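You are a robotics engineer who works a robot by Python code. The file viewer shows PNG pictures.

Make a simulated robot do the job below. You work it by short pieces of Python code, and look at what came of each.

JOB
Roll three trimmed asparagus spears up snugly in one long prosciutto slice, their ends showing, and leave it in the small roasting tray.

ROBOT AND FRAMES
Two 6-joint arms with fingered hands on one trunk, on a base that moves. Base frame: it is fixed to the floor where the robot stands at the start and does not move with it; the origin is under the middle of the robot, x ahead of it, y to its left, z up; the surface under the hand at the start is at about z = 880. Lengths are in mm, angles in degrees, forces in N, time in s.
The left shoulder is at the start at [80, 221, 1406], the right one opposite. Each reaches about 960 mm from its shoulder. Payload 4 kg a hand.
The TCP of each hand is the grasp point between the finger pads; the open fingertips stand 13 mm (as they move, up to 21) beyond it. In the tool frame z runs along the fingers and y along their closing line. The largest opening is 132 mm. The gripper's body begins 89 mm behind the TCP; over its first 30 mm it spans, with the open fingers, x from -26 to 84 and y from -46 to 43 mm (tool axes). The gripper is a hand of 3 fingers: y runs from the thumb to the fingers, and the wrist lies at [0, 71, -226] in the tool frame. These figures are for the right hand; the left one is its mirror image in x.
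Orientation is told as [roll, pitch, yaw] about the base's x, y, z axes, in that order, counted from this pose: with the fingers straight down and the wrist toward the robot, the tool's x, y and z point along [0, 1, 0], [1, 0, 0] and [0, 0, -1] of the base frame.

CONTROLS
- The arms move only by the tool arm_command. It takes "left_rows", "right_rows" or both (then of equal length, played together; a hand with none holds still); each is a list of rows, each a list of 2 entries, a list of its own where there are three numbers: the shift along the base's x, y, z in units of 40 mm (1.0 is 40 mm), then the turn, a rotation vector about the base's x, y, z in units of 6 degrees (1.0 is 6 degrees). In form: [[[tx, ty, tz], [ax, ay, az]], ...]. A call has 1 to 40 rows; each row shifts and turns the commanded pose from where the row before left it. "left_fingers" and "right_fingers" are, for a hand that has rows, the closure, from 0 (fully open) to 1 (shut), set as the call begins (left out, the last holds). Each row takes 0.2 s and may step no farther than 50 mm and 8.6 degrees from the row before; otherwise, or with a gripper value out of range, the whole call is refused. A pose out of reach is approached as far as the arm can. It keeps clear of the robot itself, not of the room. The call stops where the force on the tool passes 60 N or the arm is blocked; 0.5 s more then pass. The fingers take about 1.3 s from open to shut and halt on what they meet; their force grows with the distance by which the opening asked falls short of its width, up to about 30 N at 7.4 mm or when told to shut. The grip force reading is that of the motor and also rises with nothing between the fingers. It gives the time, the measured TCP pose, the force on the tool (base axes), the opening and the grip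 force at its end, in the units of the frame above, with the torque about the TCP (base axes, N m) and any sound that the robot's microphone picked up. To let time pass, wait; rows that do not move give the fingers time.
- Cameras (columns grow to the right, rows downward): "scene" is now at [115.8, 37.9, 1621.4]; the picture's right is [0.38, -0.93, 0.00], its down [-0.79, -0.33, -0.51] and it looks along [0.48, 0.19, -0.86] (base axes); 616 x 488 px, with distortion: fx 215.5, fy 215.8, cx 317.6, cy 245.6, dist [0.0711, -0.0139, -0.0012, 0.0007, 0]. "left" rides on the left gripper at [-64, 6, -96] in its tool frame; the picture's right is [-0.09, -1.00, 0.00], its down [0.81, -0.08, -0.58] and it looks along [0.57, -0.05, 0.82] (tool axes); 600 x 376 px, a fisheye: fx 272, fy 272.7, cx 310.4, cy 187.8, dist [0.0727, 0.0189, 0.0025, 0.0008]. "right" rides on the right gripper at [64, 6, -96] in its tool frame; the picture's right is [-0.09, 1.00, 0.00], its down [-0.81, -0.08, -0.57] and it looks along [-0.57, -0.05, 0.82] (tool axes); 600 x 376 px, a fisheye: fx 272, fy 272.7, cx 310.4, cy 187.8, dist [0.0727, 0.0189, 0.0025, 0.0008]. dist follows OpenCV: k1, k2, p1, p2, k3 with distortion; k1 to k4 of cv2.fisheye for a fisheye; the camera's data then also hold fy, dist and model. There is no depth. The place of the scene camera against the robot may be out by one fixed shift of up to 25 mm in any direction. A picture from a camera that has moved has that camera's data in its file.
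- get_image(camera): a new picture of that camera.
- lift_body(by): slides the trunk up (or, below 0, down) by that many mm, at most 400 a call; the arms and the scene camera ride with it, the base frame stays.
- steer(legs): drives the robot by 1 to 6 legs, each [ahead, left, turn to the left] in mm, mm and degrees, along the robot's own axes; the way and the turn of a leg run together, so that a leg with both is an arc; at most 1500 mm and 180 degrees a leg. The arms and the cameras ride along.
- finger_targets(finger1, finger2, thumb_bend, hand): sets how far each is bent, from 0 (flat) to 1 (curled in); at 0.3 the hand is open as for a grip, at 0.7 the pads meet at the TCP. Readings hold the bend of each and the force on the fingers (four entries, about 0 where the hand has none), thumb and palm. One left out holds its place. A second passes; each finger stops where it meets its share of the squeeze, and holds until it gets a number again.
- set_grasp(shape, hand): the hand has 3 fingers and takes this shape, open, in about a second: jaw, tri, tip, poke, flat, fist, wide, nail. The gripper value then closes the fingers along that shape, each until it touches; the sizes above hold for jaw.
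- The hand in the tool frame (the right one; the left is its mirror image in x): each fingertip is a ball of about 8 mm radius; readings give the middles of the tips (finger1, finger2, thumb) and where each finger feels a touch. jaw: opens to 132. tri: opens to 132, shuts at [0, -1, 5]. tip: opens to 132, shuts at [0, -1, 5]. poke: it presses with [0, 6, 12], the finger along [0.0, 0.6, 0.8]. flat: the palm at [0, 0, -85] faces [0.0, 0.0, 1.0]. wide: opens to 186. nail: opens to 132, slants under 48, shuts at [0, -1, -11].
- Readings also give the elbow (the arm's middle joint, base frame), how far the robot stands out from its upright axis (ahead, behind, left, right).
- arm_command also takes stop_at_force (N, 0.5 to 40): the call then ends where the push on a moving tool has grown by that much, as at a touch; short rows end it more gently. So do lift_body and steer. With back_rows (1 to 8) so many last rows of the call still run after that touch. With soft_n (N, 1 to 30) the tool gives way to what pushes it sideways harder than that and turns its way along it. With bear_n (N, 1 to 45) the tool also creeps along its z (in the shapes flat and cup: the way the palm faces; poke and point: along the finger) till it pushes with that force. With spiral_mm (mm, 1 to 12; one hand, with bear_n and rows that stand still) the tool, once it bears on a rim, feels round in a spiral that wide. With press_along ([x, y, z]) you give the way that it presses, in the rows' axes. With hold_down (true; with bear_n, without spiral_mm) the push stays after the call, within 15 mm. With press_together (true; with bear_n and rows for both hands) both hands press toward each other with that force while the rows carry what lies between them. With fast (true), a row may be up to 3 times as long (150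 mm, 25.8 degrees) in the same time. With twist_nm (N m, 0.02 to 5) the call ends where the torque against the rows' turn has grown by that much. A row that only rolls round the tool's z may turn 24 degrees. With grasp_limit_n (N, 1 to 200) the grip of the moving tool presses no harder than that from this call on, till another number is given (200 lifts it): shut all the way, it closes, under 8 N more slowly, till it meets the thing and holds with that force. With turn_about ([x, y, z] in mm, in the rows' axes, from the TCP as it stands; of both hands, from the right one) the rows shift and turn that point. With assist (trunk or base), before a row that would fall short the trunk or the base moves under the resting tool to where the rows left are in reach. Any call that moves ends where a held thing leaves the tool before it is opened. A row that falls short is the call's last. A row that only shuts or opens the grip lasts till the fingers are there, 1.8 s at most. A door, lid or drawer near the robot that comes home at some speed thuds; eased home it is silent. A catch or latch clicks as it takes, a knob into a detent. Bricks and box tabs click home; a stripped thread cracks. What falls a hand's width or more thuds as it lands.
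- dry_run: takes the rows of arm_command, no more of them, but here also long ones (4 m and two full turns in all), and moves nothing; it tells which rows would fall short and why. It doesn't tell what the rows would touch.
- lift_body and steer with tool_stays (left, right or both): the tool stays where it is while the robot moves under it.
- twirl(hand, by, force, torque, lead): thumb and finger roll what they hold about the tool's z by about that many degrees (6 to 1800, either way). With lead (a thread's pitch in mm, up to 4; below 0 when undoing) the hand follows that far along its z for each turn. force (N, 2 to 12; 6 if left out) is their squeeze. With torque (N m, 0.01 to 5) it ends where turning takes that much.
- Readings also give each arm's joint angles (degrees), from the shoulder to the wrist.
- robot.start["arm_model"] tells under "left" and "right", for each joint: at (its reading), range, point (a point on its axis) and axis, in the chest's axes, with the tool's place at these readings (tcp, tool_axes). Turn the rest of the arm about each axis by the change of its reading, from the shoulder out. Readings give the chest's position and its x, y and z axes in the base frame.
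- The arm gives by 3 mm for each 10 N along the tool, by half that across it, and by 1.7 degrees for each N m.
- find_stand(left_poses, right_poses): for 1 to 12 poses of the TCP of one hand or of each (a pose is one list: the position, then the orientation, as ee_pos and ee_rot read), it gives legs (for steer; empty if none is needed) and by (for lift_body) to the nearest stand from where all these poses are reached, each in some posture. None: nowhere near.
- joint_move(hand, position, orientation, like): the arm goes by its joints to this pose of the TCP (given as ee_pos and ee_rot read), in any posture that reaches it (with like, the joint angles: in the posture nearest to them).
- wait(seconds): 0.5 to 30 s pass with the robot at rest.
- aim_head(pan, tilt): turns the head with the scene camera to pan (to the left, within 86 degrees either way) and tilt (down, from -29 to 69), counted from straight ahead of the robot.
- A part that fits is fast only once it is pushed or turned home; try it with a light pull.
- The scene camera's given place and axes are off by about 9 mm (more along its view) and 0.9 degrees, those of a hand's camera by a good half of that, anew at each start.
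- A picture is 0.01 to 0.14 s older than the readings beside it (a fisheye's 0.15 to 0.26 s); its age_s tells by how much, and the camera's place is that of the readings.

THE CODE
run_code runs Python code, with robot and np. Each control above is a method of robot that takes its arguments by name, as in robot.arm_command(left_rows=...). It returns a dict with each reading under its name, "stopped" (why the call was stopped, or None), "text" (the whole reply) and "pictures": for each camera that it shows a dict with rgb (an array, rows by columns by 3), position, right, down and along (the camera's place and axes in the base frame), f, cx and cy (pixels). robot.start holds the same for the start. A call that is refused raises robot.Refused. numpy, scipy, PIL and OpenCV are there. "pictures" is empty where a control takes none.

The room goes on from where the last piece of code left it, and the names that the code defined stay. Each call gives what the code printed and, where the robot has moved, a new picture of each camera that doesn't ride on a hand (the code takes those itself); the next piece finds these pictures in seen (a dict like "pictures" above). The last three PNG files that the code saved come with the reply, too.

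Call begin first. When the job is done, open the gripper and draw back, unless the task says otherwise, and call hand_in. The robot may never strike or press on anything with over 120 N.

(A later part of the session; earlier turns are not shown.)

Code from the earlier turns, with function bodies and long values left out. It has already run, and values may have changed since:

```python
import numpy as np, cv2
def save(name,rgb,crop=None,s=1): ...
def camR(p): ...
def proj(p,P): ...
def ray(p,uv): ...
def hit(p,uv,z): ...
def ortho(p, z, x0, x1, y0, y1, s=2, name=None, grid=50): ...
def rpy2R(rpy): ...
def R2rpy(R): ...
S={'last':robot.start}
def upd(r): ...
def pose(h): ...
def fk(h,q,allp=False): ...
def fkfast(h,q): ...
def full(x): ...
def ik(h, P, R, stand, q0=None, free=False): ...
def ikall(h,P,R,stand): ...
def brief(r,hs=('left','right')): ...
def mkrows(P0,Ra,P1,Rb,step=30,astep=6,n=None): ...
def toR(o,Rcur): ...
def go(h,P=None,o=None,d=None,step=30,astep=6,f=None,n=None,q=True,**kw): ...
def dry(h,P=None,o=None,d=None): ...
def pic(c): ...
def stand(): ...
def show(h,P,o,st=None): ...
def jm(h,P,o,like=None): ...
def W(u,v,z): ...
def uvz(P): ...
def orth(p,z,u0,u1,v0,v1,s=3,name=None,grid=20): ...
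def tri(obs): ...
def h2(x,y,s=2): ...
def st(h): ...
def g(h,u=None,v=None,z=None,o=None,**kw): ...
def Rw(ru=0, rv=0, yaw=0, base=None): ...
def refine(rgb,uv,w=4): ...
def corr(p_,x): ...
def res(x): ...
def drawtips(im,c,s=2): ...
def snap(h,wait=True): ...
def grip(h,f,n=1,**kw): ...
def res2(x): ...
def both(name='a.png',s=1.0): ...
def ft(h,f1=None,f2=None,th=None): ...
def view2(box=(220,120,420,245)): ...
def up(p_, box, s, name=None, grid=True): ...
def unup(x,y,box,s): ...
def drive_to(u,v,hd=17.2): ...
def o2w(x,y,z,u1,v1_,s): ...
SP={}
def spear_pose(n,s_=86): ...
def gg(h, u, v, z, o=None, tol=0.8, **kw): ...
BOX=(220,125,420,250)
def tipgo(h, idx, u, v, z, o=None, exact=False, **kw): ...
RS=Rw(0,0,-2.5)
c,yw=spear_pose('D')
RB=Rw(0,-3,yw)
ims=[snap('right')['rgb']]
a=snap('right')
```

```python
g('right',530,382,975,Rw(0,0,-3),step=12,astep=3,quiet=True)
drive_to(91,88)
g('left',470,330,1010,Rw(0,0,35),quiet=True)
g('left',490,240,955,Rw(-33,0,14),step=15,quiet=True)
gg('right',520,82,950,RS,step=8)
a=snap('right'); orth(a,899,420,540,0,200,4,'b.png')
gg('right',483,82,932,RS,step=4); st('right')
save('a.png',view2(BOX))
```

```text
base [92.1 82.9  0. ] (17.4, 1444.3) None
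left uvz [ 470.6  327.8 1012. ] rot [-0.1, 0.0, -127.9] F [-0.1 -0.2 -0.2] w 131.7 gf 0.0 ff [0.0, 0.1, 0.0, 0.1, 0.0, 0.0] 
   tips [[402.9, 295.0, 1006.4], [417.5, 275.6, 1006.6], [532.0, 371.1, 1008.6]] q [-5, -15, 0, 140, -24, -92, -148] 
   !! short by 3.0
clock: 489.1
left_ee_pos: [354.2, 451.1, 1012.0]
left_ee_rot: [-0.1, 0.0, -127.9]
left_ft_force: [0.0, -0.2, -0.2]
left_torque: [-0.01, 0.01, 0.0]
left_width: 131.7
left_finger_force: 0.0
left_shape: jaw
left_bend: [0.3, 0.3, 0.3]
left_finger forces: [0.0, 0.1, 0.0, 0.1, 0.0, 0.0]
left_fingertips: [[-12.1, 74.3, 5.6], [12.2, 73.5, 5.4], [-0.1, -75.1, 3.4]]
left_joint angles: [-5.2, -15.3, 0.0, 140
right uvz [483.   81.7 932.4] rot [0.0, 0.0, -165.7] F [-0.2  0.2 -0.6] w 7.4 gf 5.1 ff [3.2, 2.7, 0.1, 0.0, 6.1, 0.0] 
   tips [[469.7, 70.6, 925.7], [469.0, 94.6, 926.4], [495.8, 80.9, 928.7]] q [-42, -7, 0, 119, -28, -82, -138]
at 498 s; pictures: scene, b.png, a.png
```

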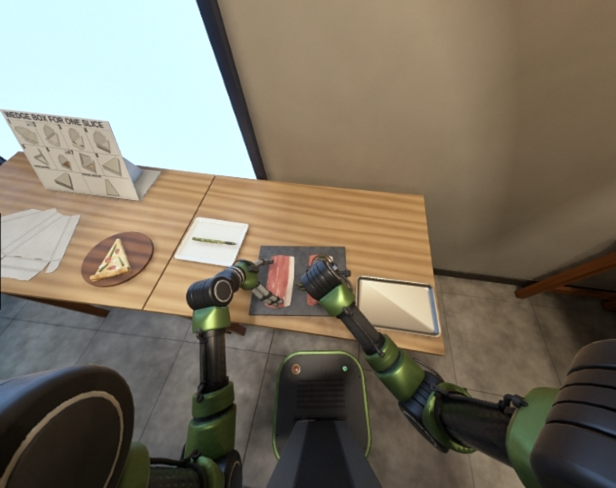

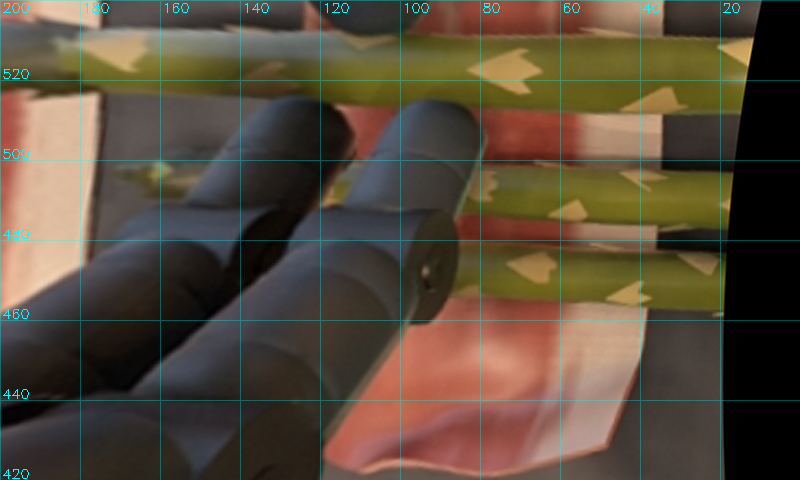

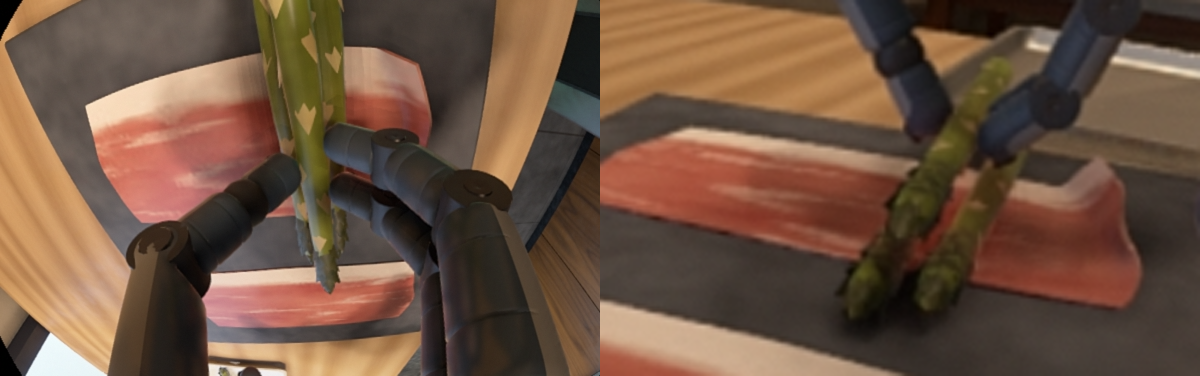

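```python
g('right',482.3,81.5,922,RS,step=2,quiet=True)
g('right',482.3,81.5,917,RS,step=0.8,stop_at_force=1.2)
ims=[view2(BOX)]
grip('right',0.88,n=4); st('right')
ims.append(view2(BOX)); save('a.png',np.vstack(ims))
```

```text
right uvz [482.4  81.2 922.6] rot [0.0, 0.0, -165.7] F [-0.7 -0.4  0.9] w 7.3 gf 4.9 ff [3.3, 2.7, 0.0, 0.0, 6.7, 0.0] 
   tips [[469.2, 70.1, 915.9], [468.4, 94.2, 916.6], [495.2, 80.4, 918.9]] q [-42, -8, 0, 118, -28, -80, -137] STOP stopped in row 4 (right hand): the force on the tool changed by as much as was asked; the commanded pose now lies on the row's line, as far along as the tool got
right uvz [482.4  81.3 922.6] rot [0.0, 0.0, -165.7] F [ 0.7 -0.2 -0.2] w 14.5 gf 0.0 ff [0.0, 0.0, 0.0, 0.0, 0.0, 0.1] 
   tips [[465.8, 70.5, 917.2], [466.3, 93.7, 916.8], [500.4, 80.3, 917.5]] q [-42, -8, 0, 117, -28, -80, -137]
at 503 s; pictures: scene, a.png
```

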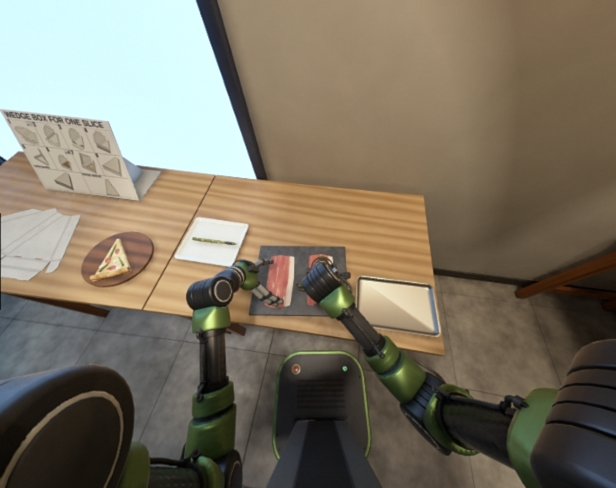

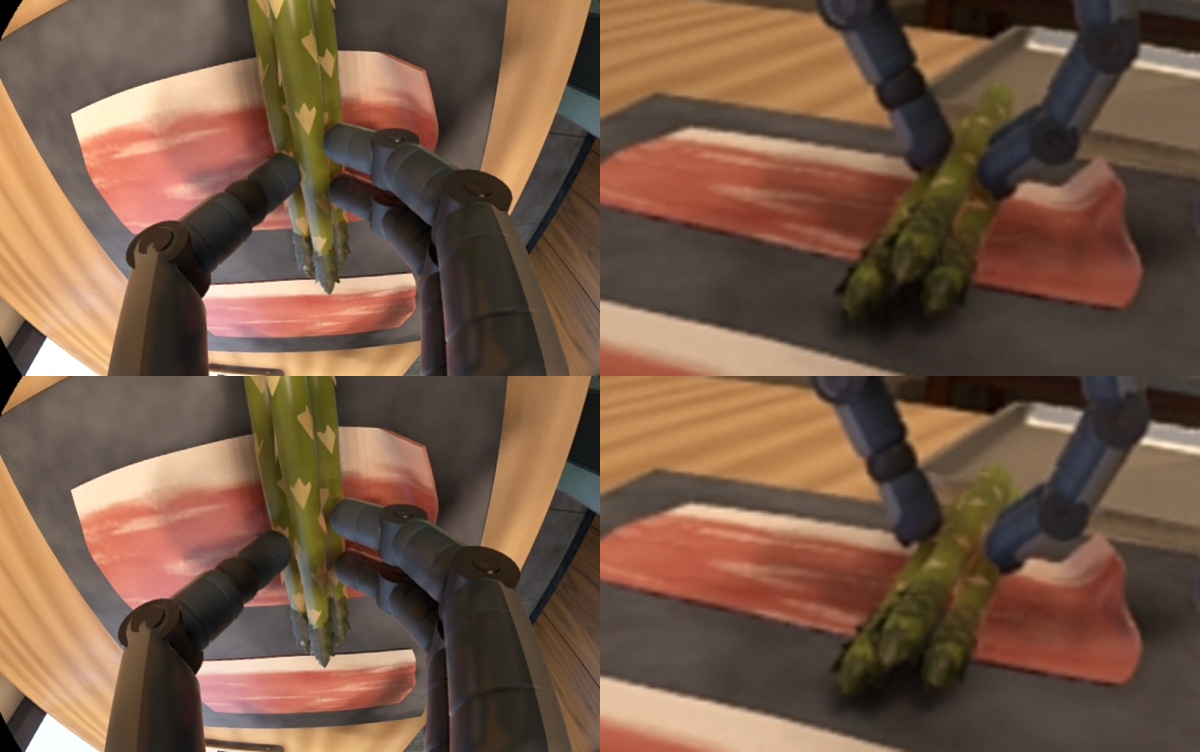

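```python
grip('right',0.66,n=4)
gg('right',482,78,909.8,RS,step=2); st('right')
ims=[view2(BOX)]
for f in (0.72,0.76,0.80,0.84):
    grip('right',f,n=3,grasp_limit_n=2); print(f,S['last']['right_width'],S['last']['right_finger forces'],S['last']['right_ft_force'])
st('right')
ims.append(view2(BOX)); save('a.png',np.vstack(ims))
```

```text
right uvz [481.2  78.5 909.4] rot [0.0, -0.1, -165.3] F [0.2 0.2 0.2] w 45.5 gf 0.1 ff [0.0, 0.0, 0.0, 0.0, 0.0, 0.0] 
   tips [[450.8, 67.3, 904.3], [450.7, 91.5, 904.3], [511.9, 76.9, 905.2]] q [-42, -8, 0, 116, -27, -78, -137] 
0.72 37.4 [0.0, 0.1, 0.0, 0.1, 0.2, 0.0] [-0.5, -0.1, -0.9]
0.76 33.4 [0.2, 0.2, 0.1, 0.0, 0.7, 0.0] [-0.7, -0.5, 1.0]
0.8 28.3 [0.3, 0.3, 0.0, 0.0, 1.1, 0.1] [0.1, 0.2, 1.3]
0.84 26.1 [1.2, 1.1, 0.0, 0.0, 2.0, 0.1] [-0.3, 1.0, 1.2]
right uvz [482.3  78.6 909.3] rot [0.0, -0.1, -165.3] F [0.  1.  1.2] w 26.1 gf 2.2 ff [1.2, 1.1, 0.0, 0.0, 2.0, 0.1] 
   tips [[461.1, 67.4, 904.6], [461.5, 91.3, 904.3], [502.7, 77.6, 904.8]] q [-42, -8, 0, 116, -27, -78, -137]
at 517 s; pictures: scene, a.png
```

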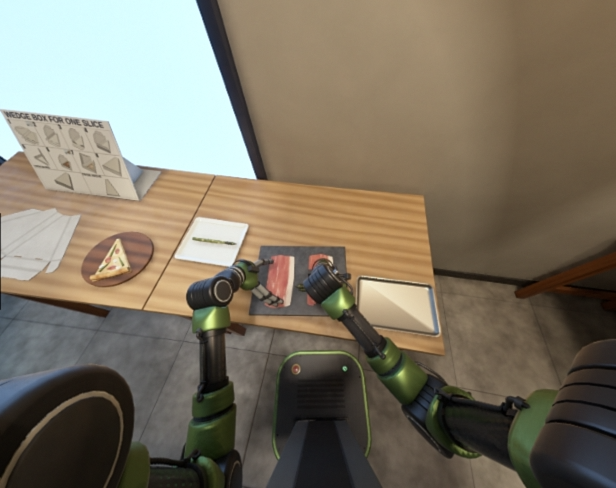

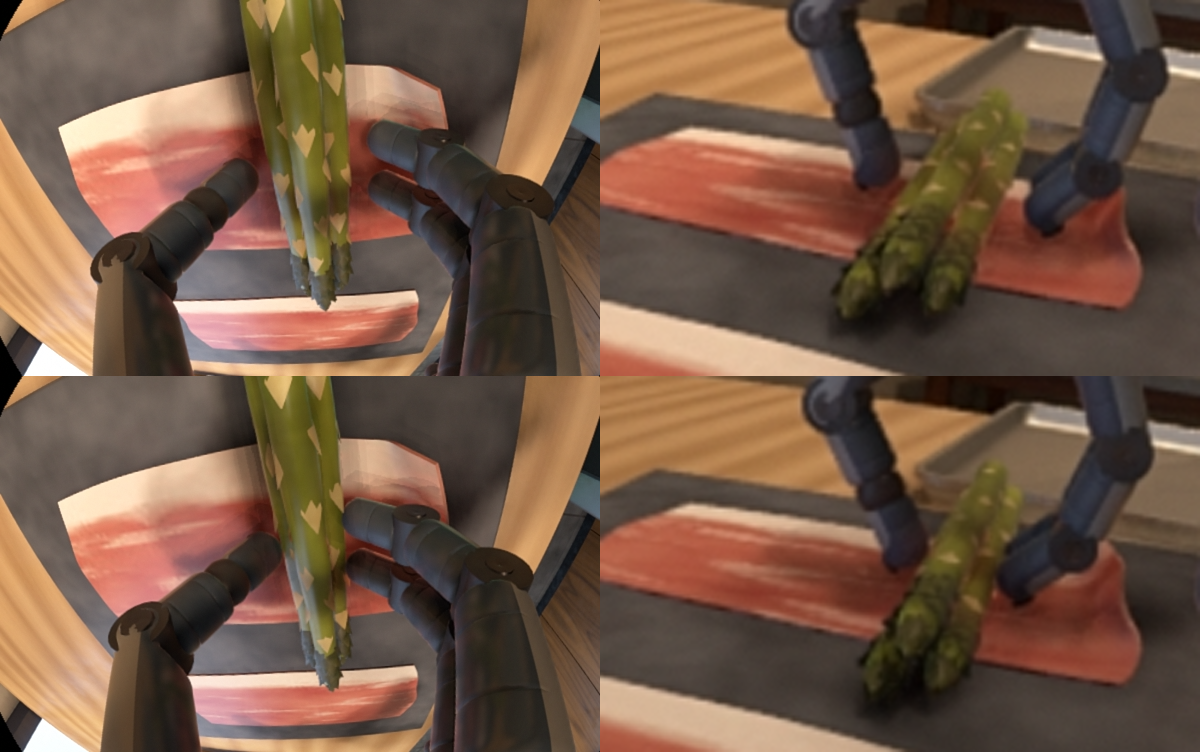

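```python
grip('right',0.72,n=5)
g('right',z=945,step=3,quiet=True)
ims=[view2(BOX)]
g('right',450,88,965,Rw(-5,0,-2),f=0.2,step=8,grasp_limit_n=200,quiet=True)
a=snap('right'); orth(a,902,390,540,-10,200,4,'b.png'); print(uvz(a['position']))
ims.append(view2(BOX)); save('a.png',np.vstack(ims))
```

```text
[ 444.16998739   36.64135568 1060.25269203]
at 525 s; pictures: scene, b.png, a.png
```

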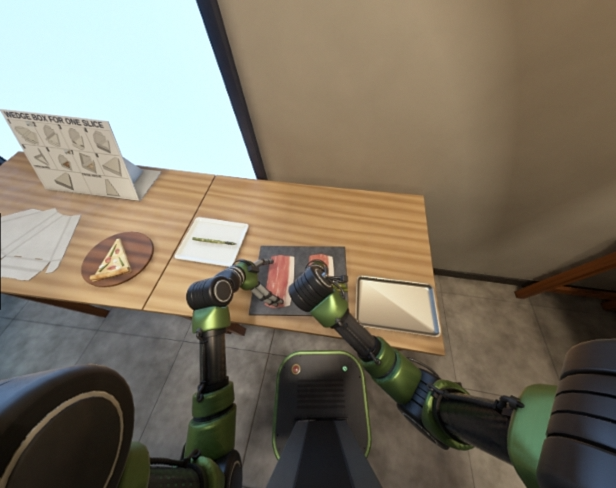

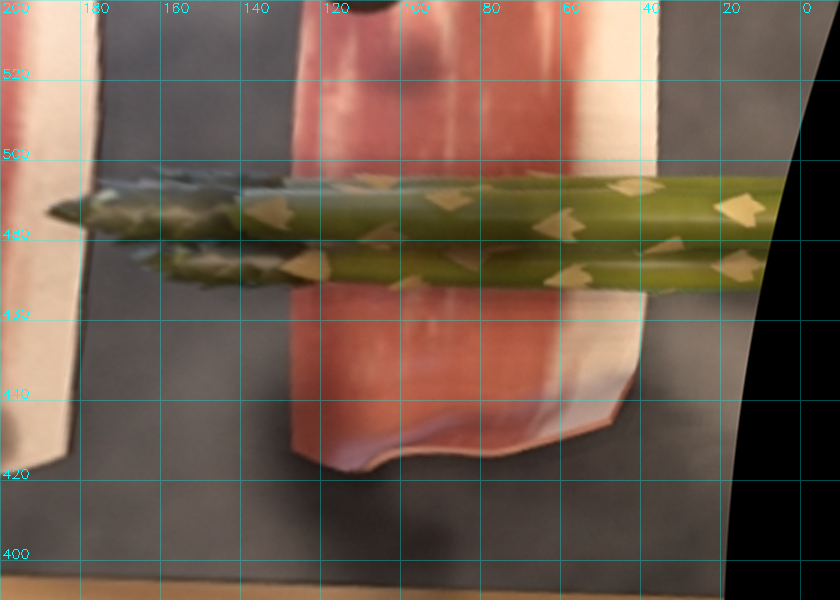

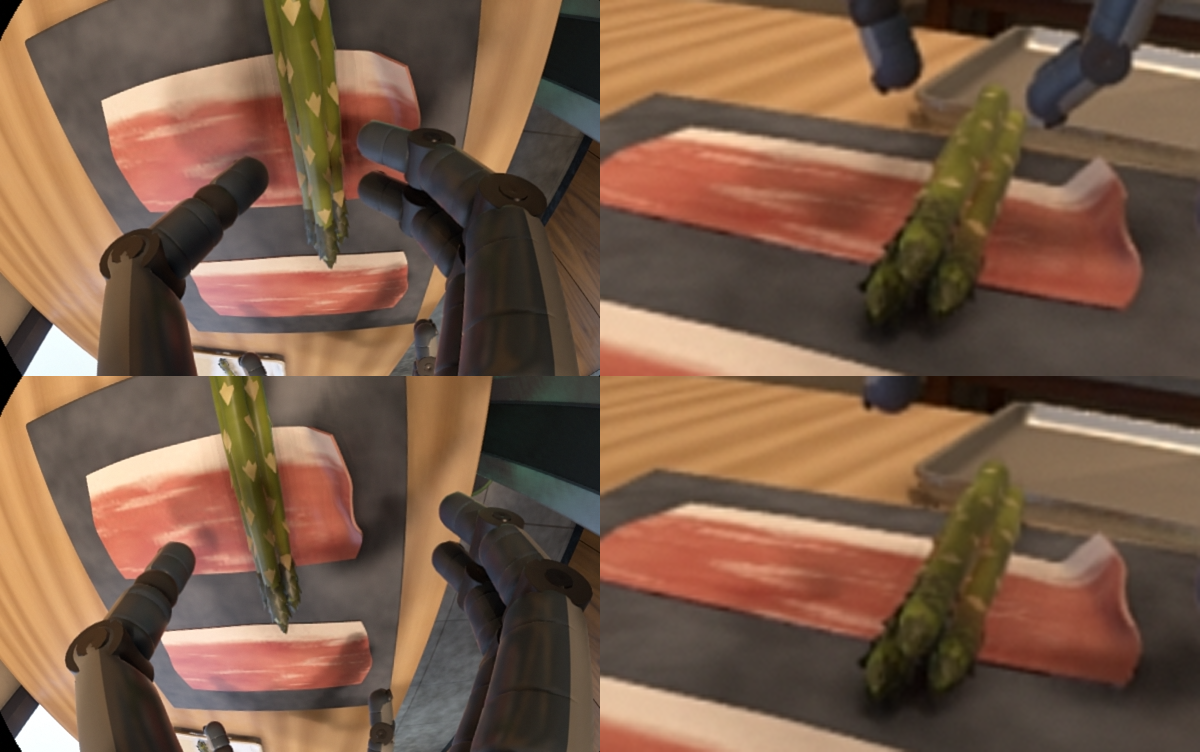

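```python
RP=Rw(0,0,-1)
gg('right',433.5,81,940,RP,f=0.8,step=8)
gg('right',433.5,81,909.3,RP,step=2.5); st('right')
BOX=(230,125,410,238)
ims=[view2(BOX)]
g('right',438,81,909,RP,step=1)
g('right',438,81,905,step=0.8,stop_at_force=1.5)
grip('right',0.9,n=4,grasp_limit_n=5); st('right')
ims.append(view2(BOX)); save('a.png',np.vstack(ims))
```

```text
right uvz [433.1  80.5 909.1] rot [0.2, 0.2, -164.3] F [ 0.3 -0.2 -1.4] w 26.4 gf 0.0 ff [0.0, 0.1, 0.0, 0.0, 0.0, 0.0] 
   tips [[411.8, 69.4, 903.9], [412.9, 92.2, 903.9], [454.7, 80.0, 904.9]] q [-49, -14, 0, 121, -30, -80, -132] 
right uvz [439.3  80.7 908.7] rot [-0.3, -0.4, -164.3] F [-0.2 -0.3 -0.3] w 26.9 gf 0.0 ff [0.0, 0.0, 0.0, 0.0, 0.2, 0.1] 
   tips [[418.0, 69.6, 903.6], [419.1, 92.5, 903.8], [461.7, 80.4, 904.5]] q [-47, -13, 0, 120, -29, -80, -133] 
right uvz [438.4  81.3 908.5] rot [-0.3, -0.3, -164.4] F [-0.6 -0.6  1.3] w 25.9 gf 0.1 ff [0.0, 0.0, 0.1, 0.0, 1.6, 0.0] 
   tips [[417.1, 70.2, 903.3], [418.3, 93.1, 903.6], [459.3, 81.0, 905.4]] q [-48, -13, 0, 120, -29, -80, -132] STOP stopped in row 4 (right hand): the force on the tool changed by as much as was asked; the commanded pose now lies on the row's line, as far along as the tool got
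right uvz [438.4  81.4 908.6] rot [-0.3, -0.3, -164.4] F [0.2 0.  1.8] w 12.4 gf 0.2 ff [0.0, 0.0, 0.1, 0.0, 0.0, 0.0] 
   tips [[423.8, 69.4, 904.1], [425.1, 93.7, 903.7], [453.4, 81.3, 905.1]] q [-48, -13, 0, 120, -29, -80, -132] STOP stopped in row 4 (right hand): the held thing left the tool; the commanded pose is now the measured one
at 537 s; pictures: scene, a.png
```

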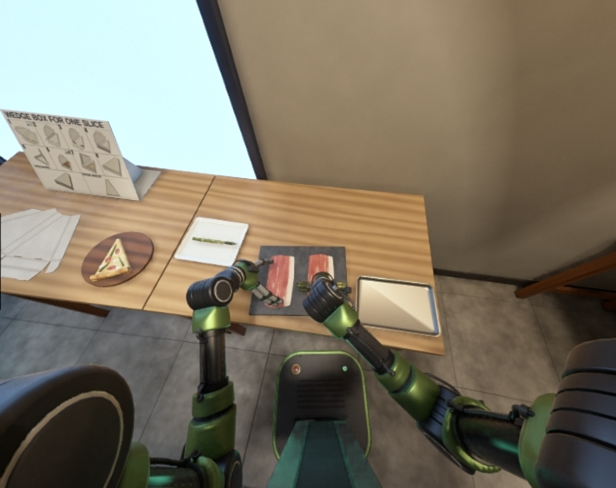

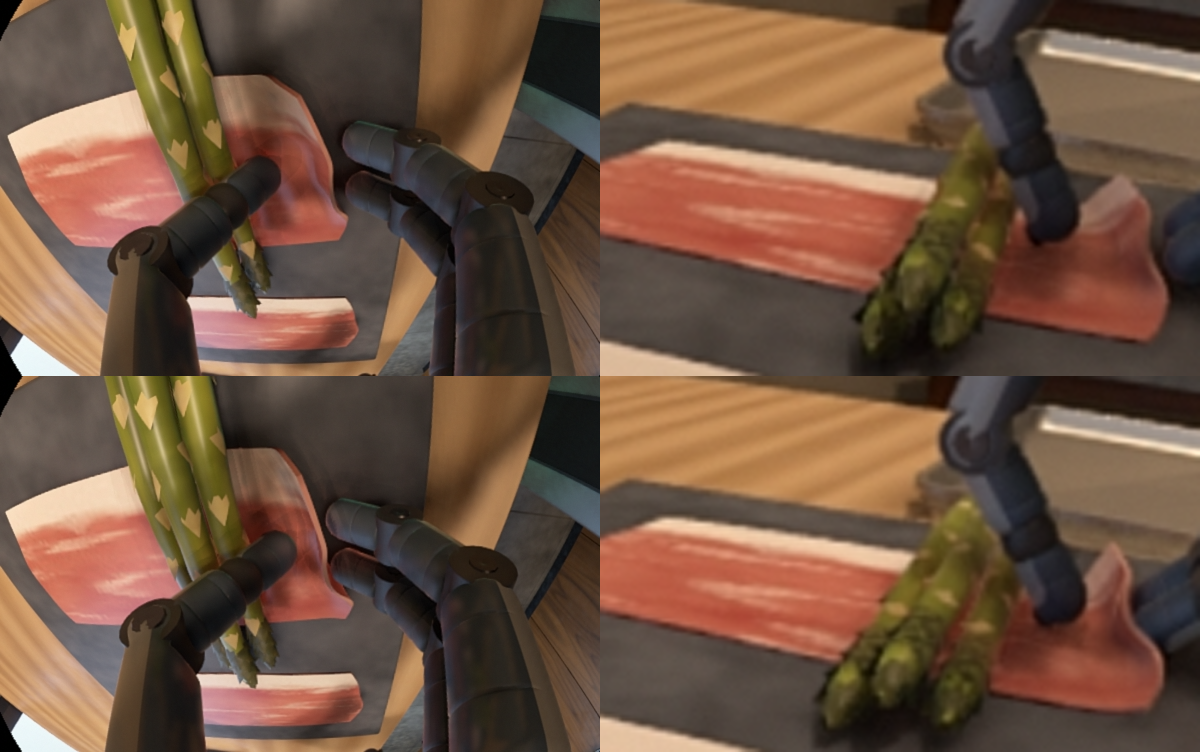

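```python
grip('right',1.0,n=7,grasp_limit_n=3); st('right'); 
g('right',441,81,918,RP,step=2.5)
g('right',450,81,930,Rw(0,5,-1),step=2.5)
BOX=(225,110,425,235)
ims=[view2(BOX)]; save('a.png',np.vstack(ims))
orth(S['R'],900,400,560,0,200,4,'b.png')
```

```text
right uvz [439.8  82.1 908.6] rot [-0.4, -0.1, -164.3] F [1.7 0.4 3.8] w 0.0 gf 3.2 ff [0.0, 0.0, 0.0, 0.0, 0.1, 0.1] 
   tips [[434.9, 70.3, 902.8], [436.7, 93.4, 903.3], [449.1, 81.1, 902.9]] q [-48, -13, 0, 120, -29, -80, -132] 
right uvz [439.5  81.1 914.7] rot [0.2, -0.5, -163.9] F [-0.4  1.   0.1] w 0.0 gf 2.6 ff [0.0, 0.0, 0.0, 0.1, 0.0, 0.1] 
   tips [[434.7, 69.3, 909.1], [435.2, 93.6, 909.5], [446.6, 80.3, 909.7]] q [-47, -13, 0, 121, -29, -81, -134] 
   !! short by 3.6
clock: 539.5
left_ee_pos: [397.1, 374.6, 954.6]
left_ee_rot: [33.2, 0.2, -148.8]
left_ft_force: [0.2, -0.1, 0.0]
left_torque: [-0.02, 0.02, 0.02]
left_width: 131.7
left_finger_force: 0.1
left_shape: jaw
left_bend: [0.3, 0.3, 0.3]
left_finger forces: [0.1, 0.1, 0.0, 0.0, 0.1, 0.0]
left_fingertips: [[-12.1, 74.3, 5.6], [12.2, 73.5, 5.4], [-0.1, -75.1, 3.4]]
left_joint angles: [9.1, -24.4, 0.0, 130.0
right uvz [451.1  80.7 931.6] rot [0.0, -4.8, -164.1] F [ 0.2  0.4 -0.2] w 0.0 gf 2.5 ff [0.1, 0.0, 0.1, 0.0, 0.0, 0.1] 
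   tips [[445.8, 68.9, 926.3], [446.4, 93.2, 926.8], [457.8, 79.9, 926.1]] q [-43, -9, 0, 121, -24, -86, -139]
at 542 s; pictures: scene, a.png, b.png
```

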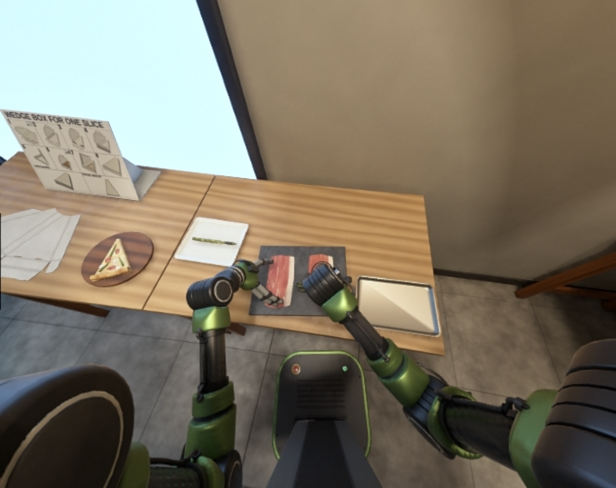

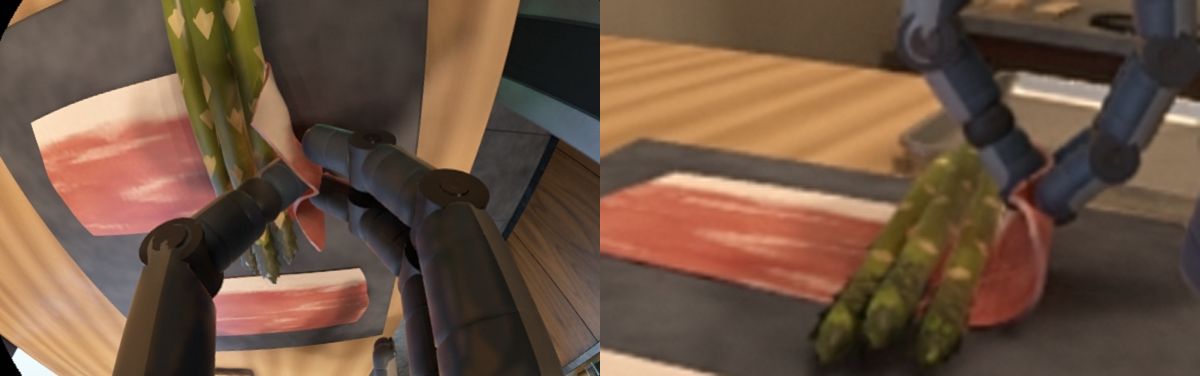

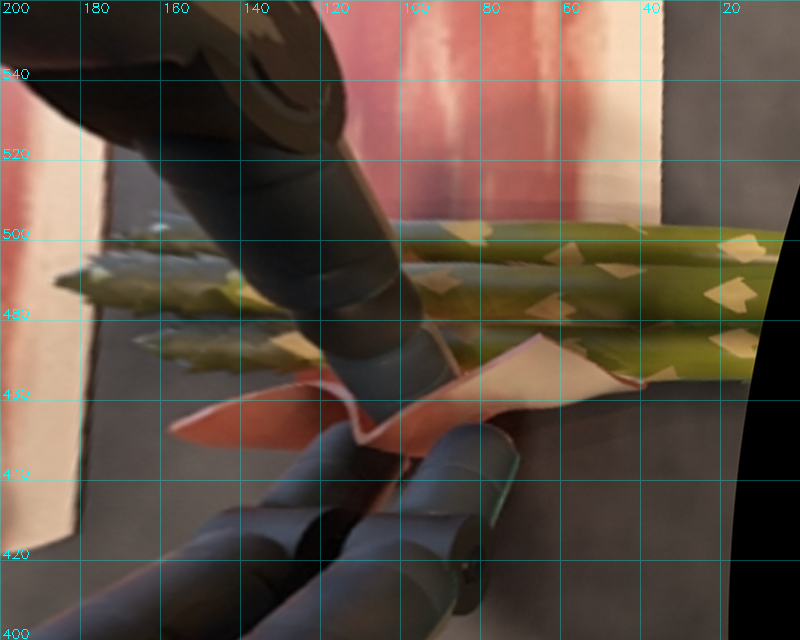

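```python
def path(h,pts,dt_step=2.5,astep=1.5,f=None,**kw):
    # pts: list of (u,v,z,R); one call
    P0,Ra=pose(h); rows=[]
    for (u,v,z,R) in pts:
        P1=W(u,v,z); rows+=mkrows(P0,Ra,P1,R,dt_step,astep); P0,Ra=P1,R
    while rows:
        a={h+'_rows':rows[:40]}; rows=rows[40:]
        if f is not None: a[h+'_fingers']=float(f)
        r=upd(robot.arm_command(**a,**kw))
        if r['stopped']: break
    st(h); return r
path('right',[(464,81,935,Rw(0,10,-1)),(476,81,932,Rw(0,15,-1)),(486,81,927.5,Rw(0,18,-1))])
ims=[view2(BOX)]
ft('right',th=0.58); st('right'); ims.append(view2(BOX))
save('a.png',np.vstack(ims))
```

```text
right uvz [486.5  80.2 928.4] rot [0.1, -17.9, -164.1] F [-0.3 -1.2  0. ] w 0.0 gf 2.4 ff [0.1, 0.0, 0.0, 0.0, 0.0, 0.1] 
   tips [[480.1, 68.4, 924.4], [480.8, 92.7, 924.8], [491.7, 79.4, 921.6]] q [-34, 2, 0, 110, -13, -94, -148] 
right uvz [486.5  80.1 928.4] rot [0.1, -17.9, -164.0] F [0.7 0.4 0.2] w 5.0 gf 0.0 ff [0.0, 0.1, 0.0, 0.0, 0.0, 0.0] 
   tips [[482.8, 67.9, 924.8], [485.1, 92.2, 924.2], [497.6, 79.9, 918.9]] q [-34, 2, 0, 110, -13, -94, -148]
at 548 s; pictures: scene, a.png
```

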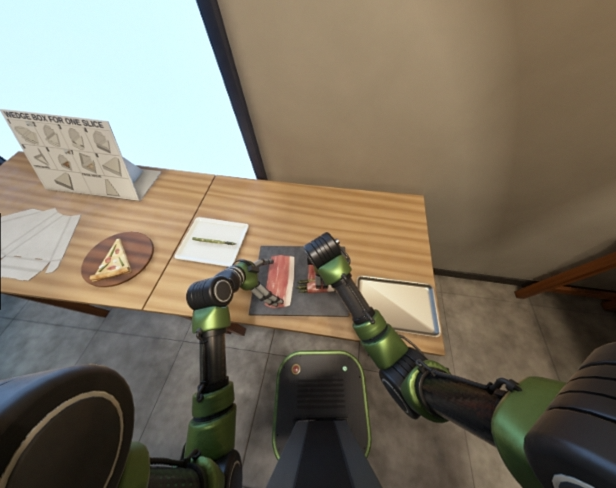

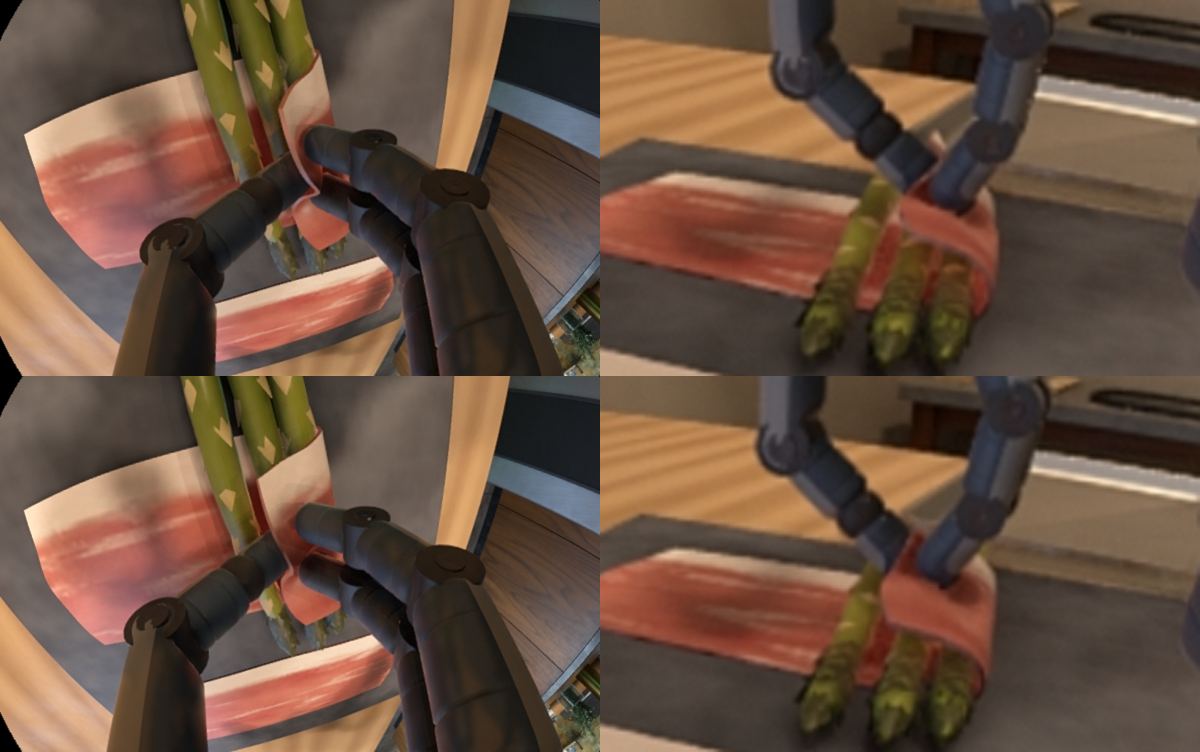

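```python
upd(robot.wait(seconds=1.5)); st('right')
g('right',492,81,933,Rw(0,10,-1),step=2,astep=2,quiet=True)
g('right',495,81,950,Rw(0,0,-1),step=4,astep=2,quiet=True)
ims=[view2(BOX)]
g('right',490,88,965,Rw(-5,0,-2),f=0.2,step=8,grasp_limit_n=200,quiet=True)
a=snap('right'); orth(a,903,420,640,-10,200,3.5,'b.png'); print(uvz(a['position']))
save('a.png',np.vstack(ims))
```

```text
right uvz [486.5  80.1 928.4] rot [0.1, -17.9, -164.0] F [-0.3 -0.4  0.4] w 9.3 gf 0.2 ff [0.1, 0.1, 0.1, 0.0, 0.2, 0.1] 
   tips [[483.2, 68.4, 926.1], [485.1, 92.2, 924.2], [503.3, 79.4, 917.8]] q [-34, 2, 0, 110, -13, -94, -148] 
right uvz [491.   79.4 931.5] rot [0.2, -12.3, -164.1] F [-1.2  0.3 -0.2] w 11.9 gf 0.1 ff [0.0, 0.0, 0.1, 0.1, 0.0, 0.0] 
   tips [[487.9, 67.8, 928.9], [490.0, 91.5, 927.1], [512.3, 78.6, 921.5]] q [-36, 0, 0, 113, -16, -90, -146] STOP stopped in row 4 (right hand): the held thing left the tool; the commanded pose is now the measured one
[ 484.80924436   38.74215368 1059.24194989]
at 555 s; pictures: scene, b.png, a.png
```

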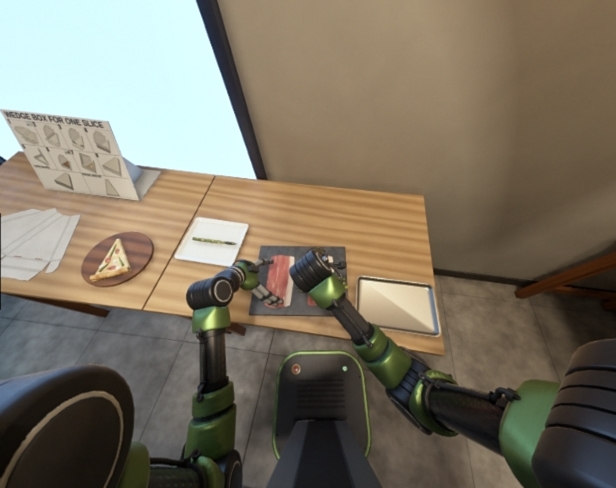

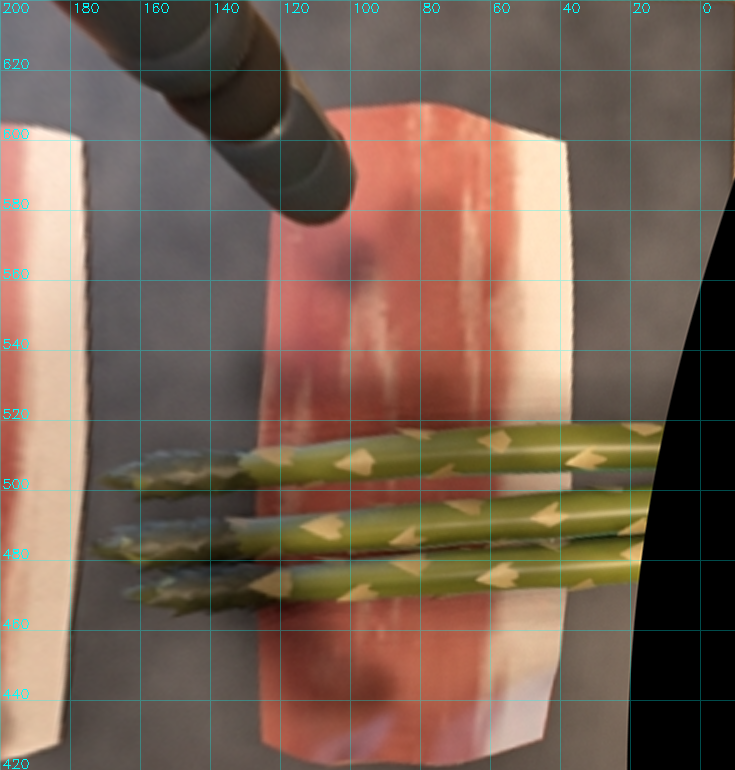

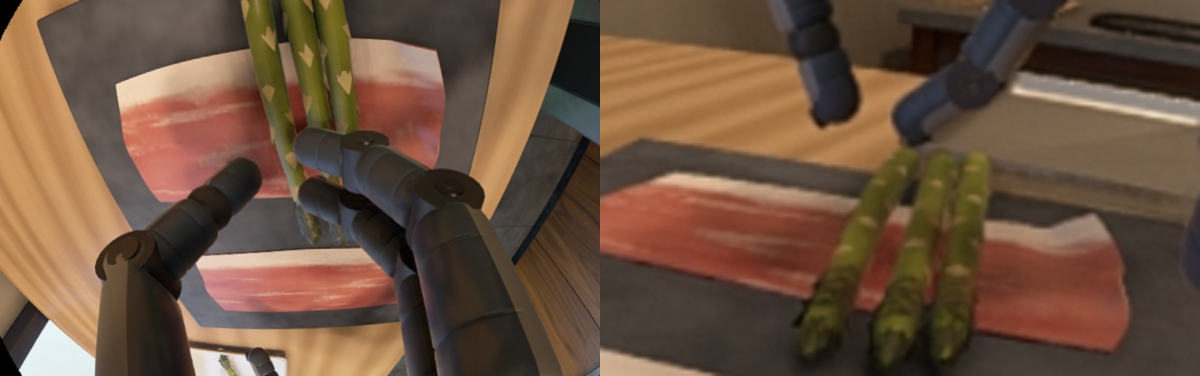

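```python
g('right',425,55,945,Rw(15,0,-10),f=0.0,step=10,quiet=True)
g('left',440,205,945,Rw(-38,0,15),step=10,quiet=True)
a=snap('right'); b=snap('left',False); print(uvz(a['position']),uvz(b['position']))
BR=(170,100,470,290); BL=(170,110,430,270)
up(a,BR,3.3,'a.png'); up(b,BL,3.8,'b.png')
```

```text
[ 405.86995778  -23.27688251 1017.0248314 ] [403.00561905 313.51354788 983.2885986 ]
at 560 s; pictures: scene, a.png, b.png
```

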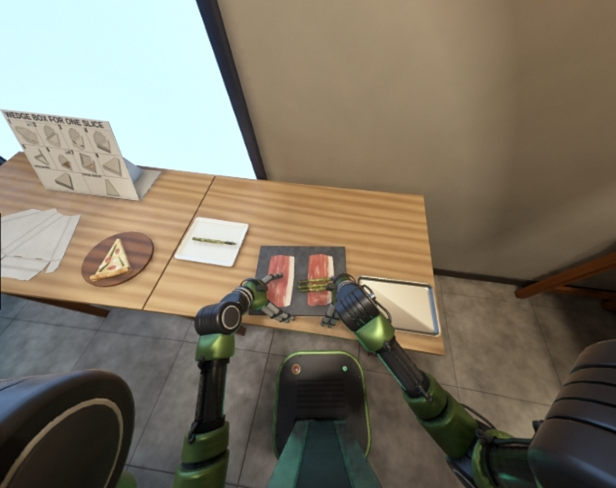

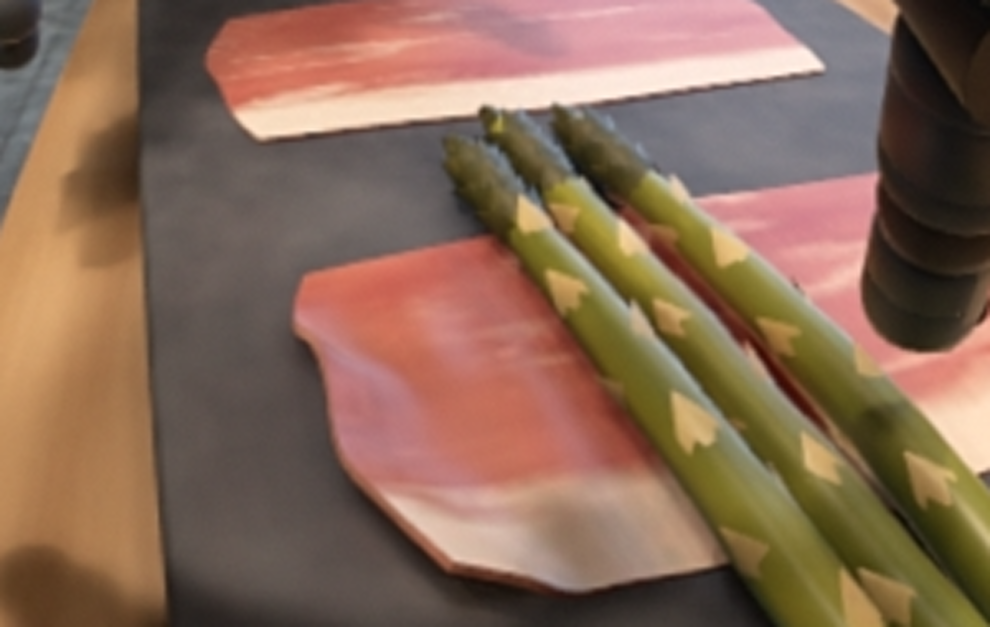

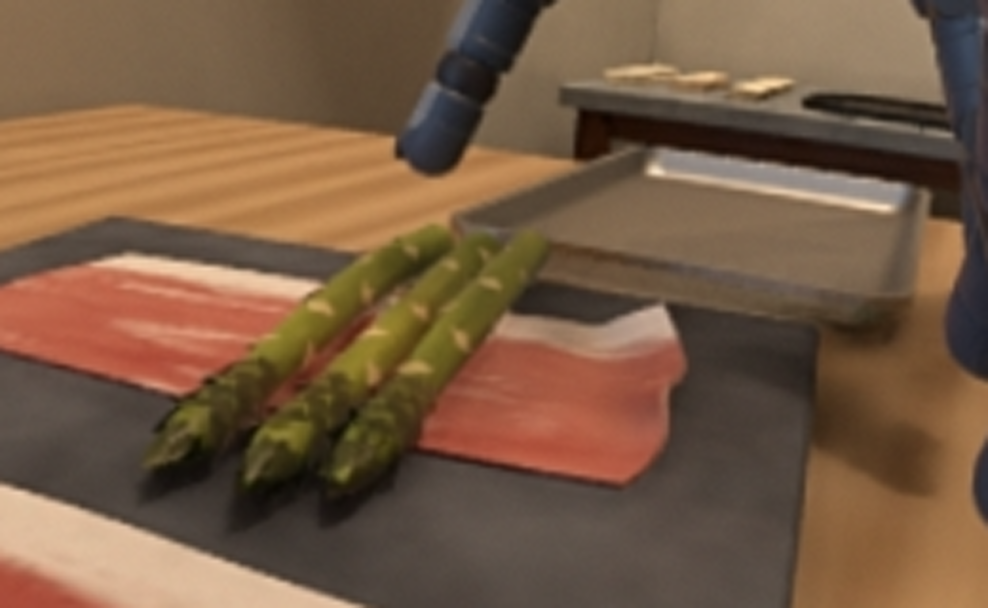

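```python
for n,pa_,pb_ in [('right corner',(447,569),(665,305)),('left corner',(303,274),(623,486)),('kink',(294,327),(667,445)),('mid',(340,458),(688,368))]:
    X,e=tri([(a,unup(*pa_,BR,3.3)),(b,unup(*pb_,BL,3.8))]); print(n,uvz(X).round(1),e)
g('left',490,225,950,Rw(-35,0,14),step=10,quiet=True)
g('right',490,82,950,Rw(0,0,0),f=0.5,step=8,astep=3,quiet=True)
gg('right',492.5,80,916,Rw(0,0,0),step=3); st('right')
BOX=(225,115,415,234)
save('a.png',view2(BOX))
```

```text
right corner [429.7  43.7 904.2] [0.1, 0.0]
left corner [424.9 131.2 892.3] [0.3, 0.3]
kink [419.2 112.5 894.3] [0.7, 0.6]
mid [419.8  73.5 898.1] [1.0, 0.6]
right uvz [491.2  80.  917. ] rot [-0.1, 0.2, -163.2] F [-0.1 -0.1 -0.1] w 65.7 gf 0.1 ff [0.1, 0.0, 0.0, 0.1, 0.0, 0.1] 
   tips [[450.1, 67.7, 911.2], [451.1, 91.8, 912.0], [533.1, 79.0, 913.3]] q [-41, -7, 0, 116, -26, -77, -140]
at 568 s; pictures: scene, a.png
```

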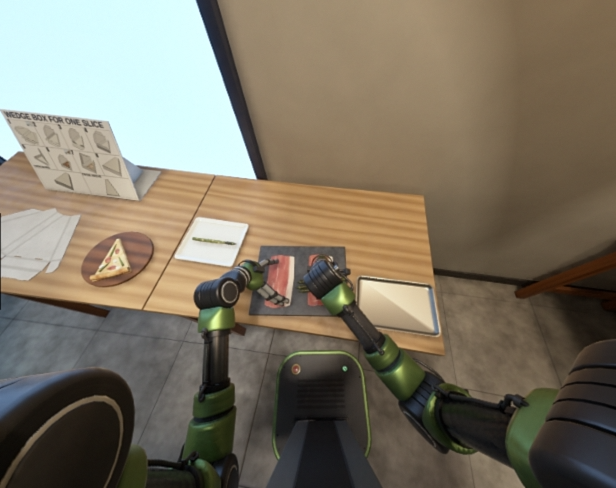

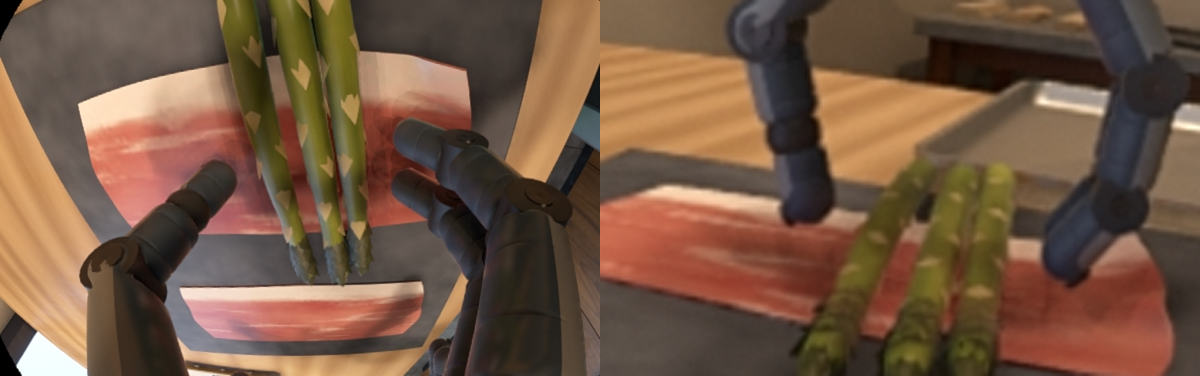

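```python
RS=Rw(0,0,-1.5)
gg('right',492,79,913,RS,step=2)
for f in (0.56,0.61,0.66,0.70,0.74,0.78):
    grip('right',f,n=3,grasp_limit_n=2); print(f,S['last']['right_width'],S['last']['right_finger forces'],S['last']['right_ft_force'])
st('right'); ims=[view2(BOX)]
g('right',492,79,909,RS,step=0.6,f=0.86); ims.append(view2(BOX)); st('right')
save('a.png',np.vstack(ims))
```

```text
0.56 58.5 [0.0, 0.0, 0.0, 0.1, 0.0, 0.0] [-0.1, 0.4, 0.5]
0.61 51.8 [0.0, 0.0, 0.0, 0.1, 0.0, 0.1] [-0.1, -0.1, 0.2]
0.66 43.9 [0.0, 0.2, 0.1, 0.0, 0.0, 0.0] [-0.2, 0.5, 0.3]
0.7 39.8 [0.0, 0.1, 0.0, 0.0, 0.4, 0.0] [-1.0, -0.8, 0.3]
0.74 34.7 [0.2, 0.5, 0.0, 0.0, 0.7, 0.1] [0.0, 0.3, 1.2]
0.78 32.7 [1.5, 1.7, 0.1, 0.0, 2.1, 0.0] [-0.8, -1.1, 2.6]
right uvz [492.3  79.6 915.3] rot [0.0, -0.2, -164.3] F [-1.1 -0.8  2.6] w 32.7 gf 2.2 ff [1.5, 1.7, 0.1, 0.0, 2.1, 0.0] 
   tips [[468.2, 68.8, 910.7], [469.1, 92.5, 909.5], [518.8, 79.3, 911.1]] q [-41, -7, 0, 116, -26, -78, -140] 
right uvz [491.8  78.4 907.4] rot [0.1, 0.2, -164.6] F [-0.3  0.2  2.3] w 26.3 gf 1.8 ff [0.1, 0.3, 0.0, 0.1, 1.2, 0.0] 
   tips [[470.2, 66.9, 902.3], [470.7, 91.4, 901.6], [514.4, 77.9, 903.4]] q [-41, -8, 0, 115, -27, -77, -138] 
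right uvz [491.9  78.5 907.1] rot [0.1, 0.2, -164.6] F [ 0.8 -0.5  2.4] w 27.7 gf 2.1 ff [0.6, 0.8, 0.0, 0.0, 1.9, 0.0] 
   tips [[471.2, 66.8, 902.1], [470.7, 91.5, 901.3], [514.5, 78.0, 903.1]] q [-41, -8, 0, 115, -27, -77, -138]
at 587 s; pictures: scene, a.png
```

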